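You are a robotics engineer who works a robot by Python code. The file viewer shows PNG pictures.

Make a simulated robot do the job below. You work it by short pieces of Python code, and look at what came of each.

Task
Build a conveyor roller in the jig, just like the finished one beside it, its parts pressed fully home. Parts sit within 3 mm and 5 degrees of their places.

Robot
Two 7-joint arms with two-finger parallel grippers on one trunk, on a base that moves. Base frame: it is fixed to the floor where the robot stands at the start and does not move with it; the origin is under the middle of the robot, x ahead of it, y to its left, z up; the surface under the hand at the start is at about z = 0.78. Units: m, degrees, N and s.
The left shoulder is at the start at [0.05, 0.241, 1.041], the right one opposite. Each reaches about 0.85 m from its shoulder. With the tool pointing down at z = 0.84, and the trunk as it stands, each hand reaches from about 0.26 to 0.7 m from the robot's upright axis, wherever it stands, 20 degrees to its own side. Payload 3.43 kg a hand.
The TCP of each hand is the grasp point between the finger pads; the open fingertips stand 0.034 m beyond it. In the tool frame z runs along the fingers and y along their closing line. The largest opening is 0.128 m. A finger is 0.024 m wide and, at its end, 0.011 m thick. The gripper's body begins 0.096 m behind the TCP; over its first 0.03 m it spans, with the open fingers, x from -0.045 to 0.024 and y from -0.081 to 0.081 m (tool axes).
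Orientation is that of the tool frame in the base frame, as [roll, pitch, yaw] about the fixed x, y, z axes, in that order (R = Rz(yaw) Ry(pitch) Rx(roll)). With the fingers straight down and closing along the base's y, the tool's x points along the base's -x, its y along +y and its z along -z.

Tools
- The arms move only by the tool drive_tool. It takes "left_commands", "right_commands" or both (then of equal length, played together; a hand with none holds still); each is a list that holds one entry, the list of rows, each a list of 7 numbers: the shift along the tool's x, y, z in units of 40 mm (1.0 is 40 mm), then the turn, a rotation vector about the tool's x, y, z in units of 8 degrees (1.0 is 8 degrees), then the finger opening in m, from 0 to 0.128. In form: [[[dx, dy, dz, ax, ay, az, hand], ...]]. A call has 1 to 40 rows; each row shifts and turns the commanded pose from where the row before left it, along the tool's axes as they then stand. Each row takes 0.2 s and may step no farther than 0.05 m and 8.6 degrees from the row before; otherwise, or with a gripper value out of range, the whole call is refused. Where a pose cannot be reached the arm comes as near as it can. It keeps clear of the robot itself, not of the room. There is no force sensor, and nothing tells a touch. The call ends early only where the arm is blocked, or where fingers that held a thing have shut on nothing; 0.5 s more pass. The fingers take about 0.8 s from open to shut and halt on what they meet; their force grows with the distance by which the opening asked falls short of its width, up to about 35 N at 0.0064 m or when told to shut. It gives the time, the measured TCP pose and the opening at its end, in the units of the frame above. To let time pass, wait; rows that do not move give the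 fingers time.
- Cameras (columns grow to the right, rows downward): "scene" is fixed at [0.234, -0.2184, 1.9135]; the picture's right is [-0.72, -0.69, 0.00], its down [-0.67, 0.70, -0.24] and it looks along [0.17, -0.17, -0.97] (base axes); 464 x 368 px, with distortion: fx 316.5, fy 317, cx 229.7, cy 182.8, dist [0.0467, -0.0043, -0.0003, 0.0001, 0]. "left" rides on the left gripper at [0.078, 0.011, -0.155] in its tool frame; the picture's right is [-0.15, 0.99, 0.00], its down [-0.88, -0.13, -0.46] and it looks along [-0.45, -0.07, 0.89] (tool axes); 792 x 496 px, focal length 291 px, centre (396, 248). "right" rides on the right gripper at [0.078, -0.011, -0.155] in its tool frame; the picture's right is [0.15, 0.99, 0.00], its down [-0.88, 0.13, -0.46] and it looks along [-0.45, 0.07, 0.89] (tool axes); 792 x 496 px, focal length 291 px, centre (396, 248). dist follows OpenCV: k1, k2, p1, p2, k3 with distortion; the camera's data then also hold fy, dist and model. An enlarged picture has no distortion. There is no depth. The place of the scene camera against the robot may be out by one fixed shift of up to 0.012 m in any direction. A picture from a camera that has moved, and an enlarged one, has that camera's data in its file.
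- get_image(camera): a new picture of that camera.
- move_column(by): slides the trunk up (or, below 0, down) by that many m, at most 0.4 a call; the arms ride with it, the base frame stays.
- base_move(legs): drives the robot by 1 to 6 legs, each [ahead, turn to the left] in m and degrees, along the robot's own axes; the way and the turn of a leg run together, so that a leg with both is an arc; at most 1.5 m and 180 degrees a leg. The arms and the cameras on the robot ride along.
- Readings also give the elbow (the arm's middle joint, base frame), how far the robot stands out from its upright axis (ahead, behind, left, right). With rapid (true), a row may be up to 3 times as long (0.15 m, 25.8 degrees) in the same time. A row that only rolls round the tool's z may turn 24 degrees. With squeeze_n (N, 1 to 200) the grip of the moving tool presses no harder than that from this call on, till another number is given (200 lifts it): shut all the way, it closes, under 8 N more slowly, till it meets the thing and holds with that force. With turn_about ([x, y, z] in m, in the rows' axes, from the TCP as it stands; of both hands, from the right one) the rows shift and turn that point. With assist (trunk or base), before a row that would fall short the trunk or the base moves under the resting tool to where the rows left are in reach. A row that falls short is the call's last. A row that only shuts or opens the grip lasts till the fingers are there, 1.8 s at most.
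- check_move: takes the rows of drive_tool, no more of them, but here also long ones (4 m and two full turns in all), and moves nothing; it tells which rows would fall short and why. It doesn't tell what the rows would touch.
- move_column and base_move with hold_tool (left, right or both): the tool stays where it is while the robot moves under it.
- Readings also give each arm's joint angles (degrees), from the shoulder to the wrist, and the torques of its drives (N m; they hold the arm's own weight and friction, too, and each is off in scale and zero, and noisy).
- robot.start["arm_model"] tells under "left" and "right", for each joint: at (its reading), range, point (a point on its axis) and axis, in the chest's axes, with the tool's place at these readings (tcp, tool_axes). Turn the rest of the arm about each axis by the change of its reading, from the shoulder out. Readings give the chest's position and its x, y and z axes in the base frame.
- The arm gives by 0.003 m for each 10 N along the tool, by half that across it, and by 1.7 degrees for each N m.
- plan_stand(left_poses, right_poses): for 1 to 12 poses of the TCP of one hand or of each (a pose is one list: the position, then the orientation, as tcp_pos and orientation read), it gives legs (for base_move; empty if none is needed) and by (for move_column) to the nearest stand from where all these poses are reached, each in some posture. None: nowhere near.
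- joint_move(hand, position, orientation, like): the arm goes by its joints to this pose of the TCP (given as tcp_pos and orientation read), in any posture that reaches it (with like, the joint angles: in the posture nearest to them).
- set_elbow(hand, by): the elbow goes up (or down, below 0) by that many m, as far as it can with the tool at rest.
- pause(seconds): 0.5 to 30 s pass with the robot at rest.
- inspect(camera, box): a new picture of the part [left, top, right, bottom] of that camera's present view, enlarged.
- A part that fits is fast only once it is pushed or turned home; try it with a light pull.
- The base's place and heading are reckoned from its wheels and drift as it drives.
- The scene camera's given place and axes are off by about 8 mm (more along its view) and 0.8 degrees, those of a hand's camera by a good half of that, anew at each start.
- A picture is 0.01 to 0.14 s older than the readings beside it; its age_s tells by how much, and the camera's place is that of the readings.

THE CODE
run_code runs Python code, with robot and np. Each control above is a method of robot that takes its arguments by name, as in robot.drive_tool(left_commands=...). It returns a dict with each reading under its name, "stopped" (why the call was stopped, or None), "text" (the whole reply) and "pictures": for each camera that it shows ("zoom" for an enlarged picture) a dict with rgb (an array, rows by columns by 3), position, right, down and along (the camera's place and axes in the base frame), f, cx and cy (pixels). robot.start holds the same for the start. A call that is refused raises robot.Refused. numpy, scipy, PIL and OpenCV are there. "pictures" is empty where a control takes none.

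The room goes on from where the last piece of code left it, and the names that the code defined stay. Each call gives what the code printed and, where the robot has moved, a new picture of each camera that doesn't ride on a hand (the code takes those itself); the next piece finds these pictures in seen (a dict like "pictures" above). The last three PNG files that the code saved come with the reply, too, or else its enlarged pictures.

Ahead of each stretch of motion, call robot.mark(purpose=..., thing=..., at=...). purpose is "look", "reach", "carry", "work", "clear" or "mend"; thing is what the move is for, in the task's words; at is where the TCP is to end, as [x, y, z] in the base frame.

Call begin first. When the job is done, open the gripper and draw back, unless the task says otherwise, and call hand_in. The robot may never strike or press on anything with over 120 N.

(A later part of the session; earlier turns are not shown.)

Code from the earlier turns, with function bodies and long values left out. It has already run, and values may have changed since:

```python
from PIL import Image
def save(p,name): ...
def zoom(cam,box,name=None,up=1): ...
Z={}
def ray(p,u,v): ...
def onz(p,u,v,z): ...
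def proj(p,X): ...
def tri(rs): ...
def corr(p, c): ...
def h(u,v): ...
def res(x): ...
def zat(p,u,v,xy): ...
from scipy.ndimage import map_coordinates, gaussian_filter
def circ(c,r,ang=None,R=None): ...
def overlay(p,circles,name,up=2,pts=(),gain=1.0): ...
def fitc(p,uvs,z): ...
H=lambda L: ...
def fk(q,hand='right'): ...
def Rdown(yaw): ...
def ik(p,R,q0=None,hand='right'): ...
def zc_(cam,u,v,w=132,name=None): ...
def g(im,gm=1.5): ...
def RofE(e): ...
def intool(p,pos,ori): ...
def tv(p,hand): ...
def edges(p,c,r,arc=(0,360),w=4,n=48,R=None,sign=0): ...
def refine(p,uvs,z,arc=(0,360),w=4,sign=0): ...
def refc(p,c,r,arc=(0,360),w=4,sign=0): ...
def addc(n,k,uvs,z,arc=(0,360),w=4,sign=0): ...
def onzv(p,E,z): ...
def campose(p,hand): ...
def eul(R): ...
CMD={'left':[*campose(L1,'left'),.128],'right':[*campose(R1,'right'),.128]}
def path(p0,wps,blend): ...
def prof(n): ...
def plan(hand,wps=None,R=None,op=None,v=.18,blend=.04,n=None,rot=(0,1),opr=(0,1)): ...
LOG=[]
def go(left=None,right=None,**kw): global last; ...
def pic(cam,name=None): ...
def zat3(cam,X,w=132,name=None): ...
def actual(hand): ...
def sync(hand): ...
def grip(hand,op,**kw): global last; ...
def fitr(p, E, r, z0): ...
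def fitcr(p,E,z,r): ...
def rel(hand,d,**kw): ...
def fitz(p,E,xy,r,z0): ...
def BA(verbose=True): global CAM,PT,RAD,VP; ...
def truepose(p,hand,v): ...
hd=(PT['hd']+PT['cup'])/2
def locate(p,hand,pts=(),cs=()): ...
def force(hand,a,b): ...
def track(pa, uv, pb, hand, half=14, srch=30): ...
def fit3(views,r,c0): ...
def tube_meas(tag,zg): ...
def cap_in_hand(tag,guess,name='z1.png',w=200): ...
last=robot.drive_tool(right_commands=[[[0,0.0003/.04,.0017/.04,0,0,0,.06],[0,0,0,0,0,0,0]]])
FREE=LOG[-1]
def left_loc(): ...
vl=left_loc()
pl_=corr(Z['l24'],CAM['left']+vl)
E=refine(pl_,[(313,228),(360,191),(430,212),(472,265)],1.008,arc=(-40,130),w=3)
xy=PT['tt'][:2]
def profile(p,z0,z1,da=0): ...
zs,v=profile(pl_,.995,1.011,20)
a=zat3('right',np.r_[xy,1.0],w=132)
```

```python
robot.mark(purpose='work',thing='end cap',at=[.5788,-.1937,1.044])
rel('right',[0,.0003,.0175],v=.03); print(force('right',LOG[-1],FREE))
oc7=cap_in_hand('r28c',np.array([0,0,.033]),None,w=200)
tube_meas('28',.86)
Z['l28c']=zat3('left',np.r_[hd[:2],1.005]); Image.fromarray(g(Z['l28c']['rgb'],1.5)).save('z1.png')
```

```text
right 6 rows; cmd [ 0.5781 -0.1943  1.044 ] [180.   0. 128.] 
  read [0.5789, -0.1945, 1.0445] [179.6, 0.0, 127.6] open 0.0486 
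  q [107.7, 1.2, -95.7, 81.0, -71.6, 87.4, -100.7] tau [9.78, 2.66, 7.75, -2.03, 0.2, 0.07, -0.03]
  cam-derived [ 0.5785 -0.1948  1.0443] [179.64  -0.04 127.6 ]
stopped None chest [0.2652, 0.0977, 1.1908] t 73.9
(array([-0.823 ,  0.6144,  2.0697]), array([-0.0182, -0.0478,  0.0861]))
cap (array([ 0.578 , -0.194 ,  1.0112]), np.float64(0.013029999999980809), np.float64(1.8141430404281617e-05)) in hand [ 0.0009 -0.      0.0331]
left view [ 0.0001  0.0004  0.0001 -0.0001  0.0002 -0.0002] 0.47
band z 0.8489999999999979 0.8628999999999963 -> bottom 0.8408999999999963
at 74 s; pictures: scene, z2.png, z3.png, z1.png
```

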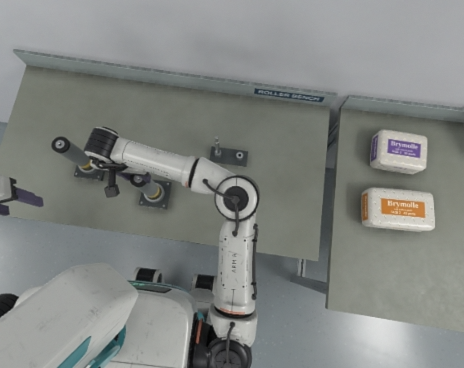

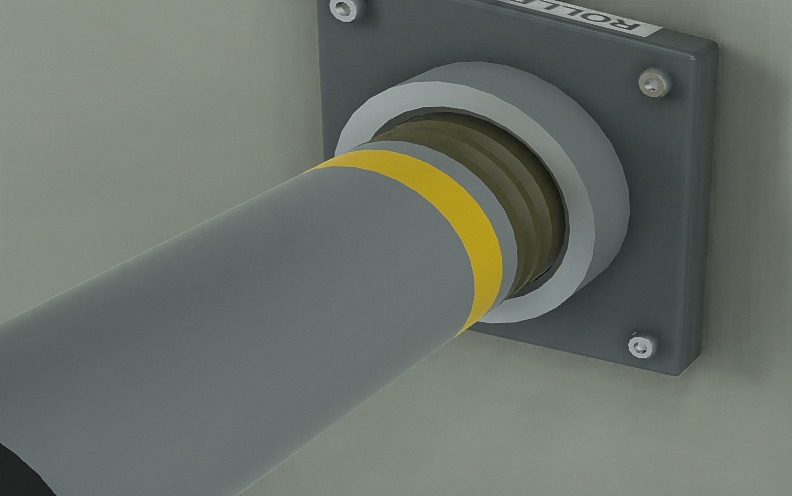

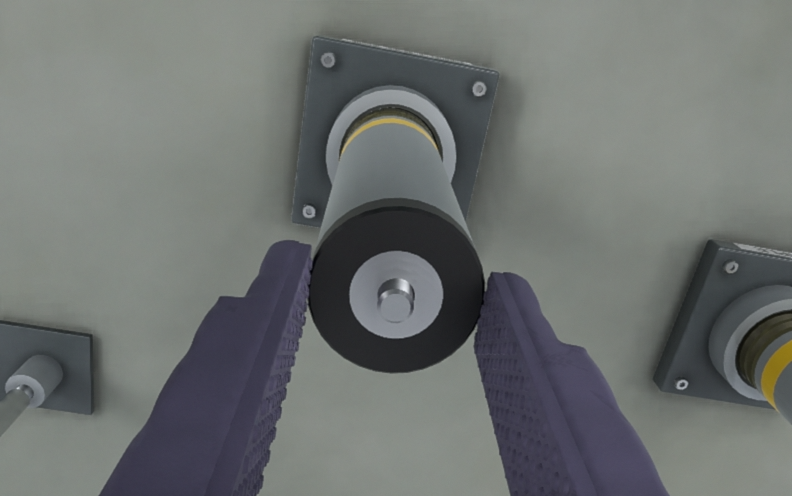

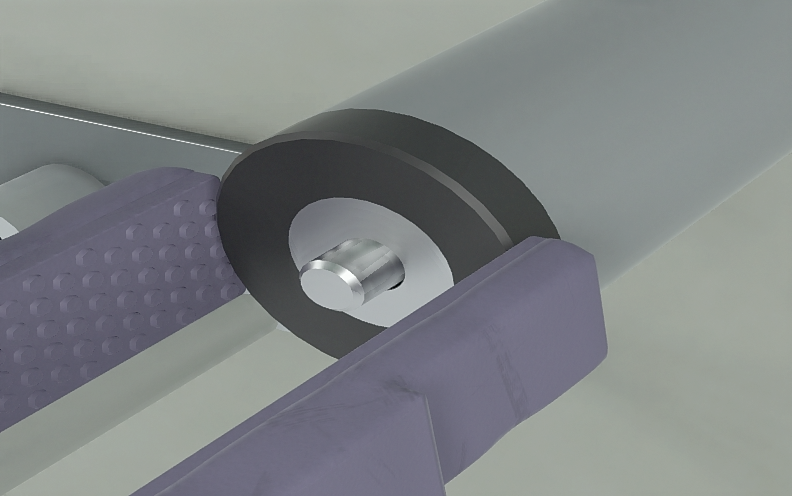

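```python
def tipz(a,uv,xyh):
    q=corr(tv(a,'right'),CAM['right']); o,d=ray(q,*uv); t=((np.array(xyh)-o[:2])@d[:2])/(d[:2]@d[:2]); return o+t*d
for k in('r16','r17','r18'):
    uv=track(Z['r16'],(400,394),Z[k],'right',half=26,srch=20); print(k,uv,tipz(Z[k],uv,[.0007,0]))
for k in('r27c','r28c'):
    uv=track(Z['r27c'],(400,270),Z[k],'right',half=24,srch=20); print(k,uv,tipz(Z[k],uv,[.0009,0]))
Image.fromarray(g(np.hstack([Z['l2ol']['rgb'][100:380,250:550],Z['l3ol']['rgb'][100:380,250:550]]),2.5)).resize((1500,700),Image.LANCZOS).save('z1.png')
```

```text
r16 (np.float64(399.99803992640227), np.float64(394.0072112483904)) [ 0.0007  0.0002 -0.0591]
r17 (np.float64(400.6083469092846), np.float64(394.1197166070342)) [ 0.0008  0.0003 -0.0592]
r18 (np.float64(394.1263711214066), np.float64(394.87659394145015)) [ 0.0006 -0.0003 -0.0587]
r27c (np.float64(399.9843337778002), np.float64(270.0005815658951)) [ 0.0009 -0.0001  0.0217]
r28c (np.float64(398.678401440382), np.float64(263.73233038187027)) [ 0.0008 -0.0003  0.0244]
at 74 s; pictures: z1.png
```

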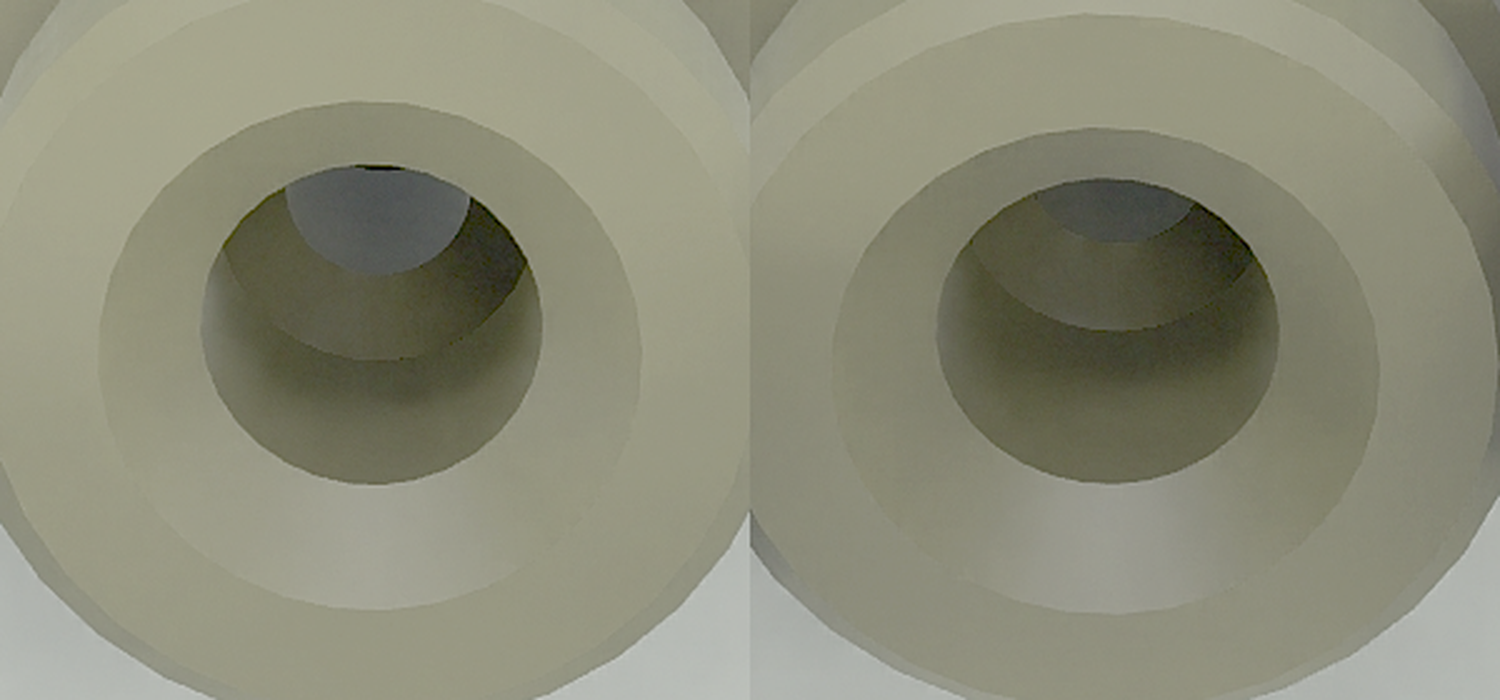

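```python
rel('right',[0,0,-.006],v=.02)
end=[.43,-.27,1.13]
robot.mark(purpose='clear',thing='conveyor roller',at=end)
grip('right',.08); assert last['right_opening']>.07
c0=CMD['right'][0].copy()
go(right=dict(wps=[[c0[0],c0[1],1.12],end],blend=.04))
Z['lF']=zat3('left',np.r_[hd[:2],.95],w=260,name='z2.png')
Z['sF']=zat3('scene',np.r_[hd[:2],.9],w=76,name='z3.png')
RF=pic('right','r.png')
```

```text
right 2 rows; cmd [ 0.5781 -0.1943  1.038 ] [180.   0. 128.] 
  read [0.5796, -0.1951, 1.0406] [179.6, 0.0, 127.6] open 0.0486 
  q [108.3, 1.0, -96.9, 80.9, -70.7, 86.4, -101.1] tau [7.96, 1.31, 4.96, -1.71, 0.07, -0.57, 0.1]
  cam-derived [ 0.5794 -0.1947  1.0418] [179.65  -0.01 127.73]
stopped None chest [0.2641, 0.0997, 1.1921] t 74.6
opening 0.0804 None [0.5788, -0.1953, 1.0388] [ 0.5796 -0.1948  1.0397]
right 9 rows; cmd [ 0.43 -0.27  1.13] [180.   0. 128.] 
  read [0.4316, -0.27, 1.1315] [179.6, 0.0, 127.7] open 0.0804 
  q [117.0, 30.4, -89.8, 103.3, -63.9, 97.5, -104.7] tau [7.98, -0.11, 6.23, -2.54, 0.13, -0.05, 0.04]
  cam-derived [ 0.4314 -0.2706  1.1327] [179.6    0.12 127.69]
stopped None chest [0.266, 0.0982, 1.19] t 77.7
at 78 s; pictures: scene, z2.png, z3.png, r.png
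```

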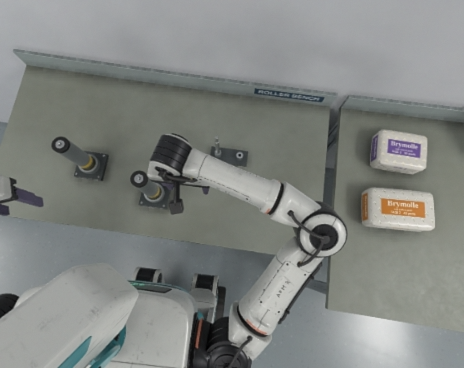

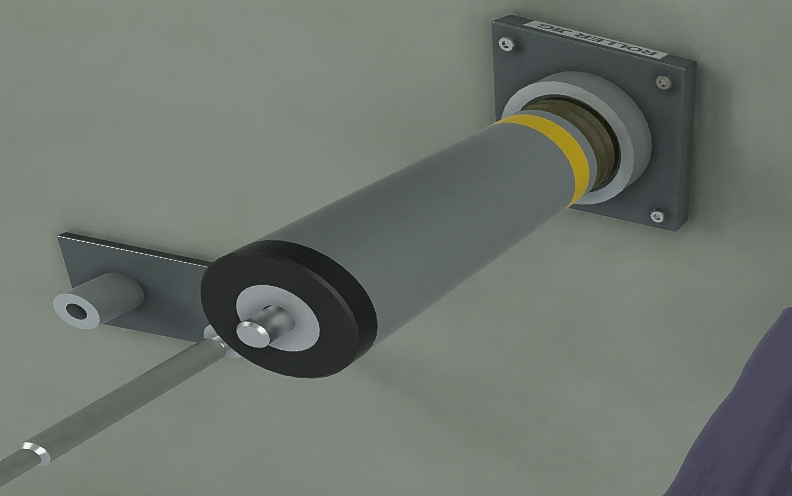

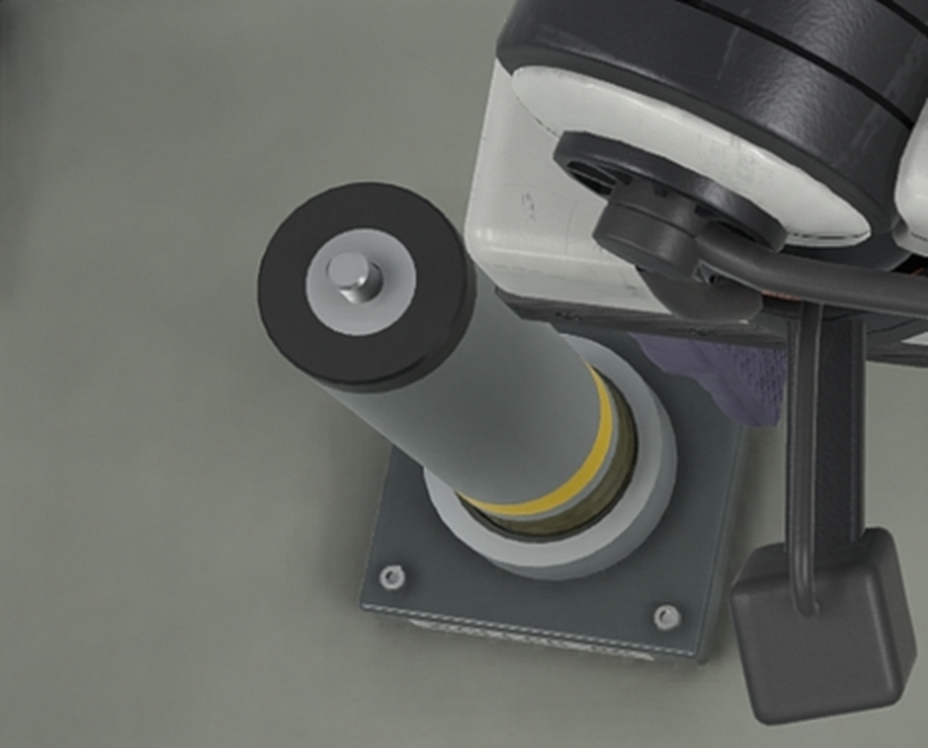

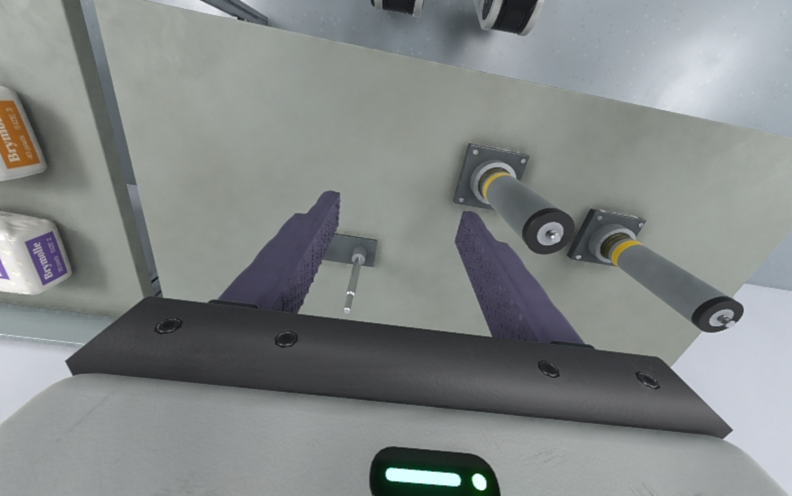

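```python
vl=locate(Z['lF'],'left',[('sFR',(505,44)),('sFL',(662,83)),('sBL',(656,216)),('pL',(76,311)),('shS',(34,454))])
pl_=corr(Z['lF'],CAM['left']+vl); ps_=corr(Z['sF'],CAM['scene'])
El=refine(pl_,[(236,306),(265,285),(320,330),(293,351)],1.0076,arc=(-40,170),w=3); Es=refine(ps_,H([(305,284),(364,228),(416,279),(358,335)]),1.0076,w=2.5)
print('cap top',fit3([(pl_,El,0),(ps_,Es,0)],.013,[.578,-.193,1.008]),'sample',PT['qcapb'],'jig axis',PT['cup'])
print('tip',tri([ray(pl_,251,335),ray(ps_,*h(346,269))]),'sample',PT['qtip'])
zoom('right',[440,130,760,345],'z1.png')
```

```text
left view [ 0.0005  0.0005  0.0001 -0.0002 -0.0001 -0.0002] 1.27
cap top (array([ 0.5782, -0.1935,  1.0079]), np.float64(0.065)) sample [ 0.8215 -0.1012  1.0076] jig axis [ 0.5781 -0.1929  0.8176]
tip (array([ 0.5785, -0.1933,  1.0193]), [0.00014447088016329512, 0.0001444708801630149]) sample [ 0.8215 -0.1016  1.019 ]
at 78 s; pictures: z1.png
```

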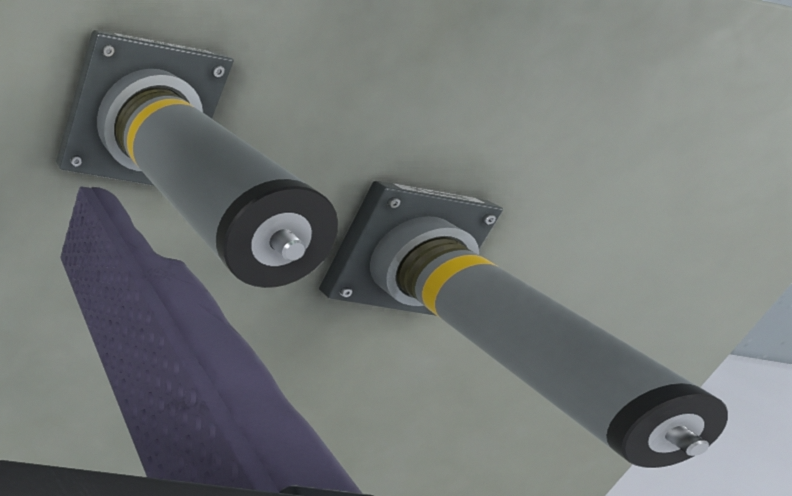

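Request:
hand_in()

```text
Handed in.
```

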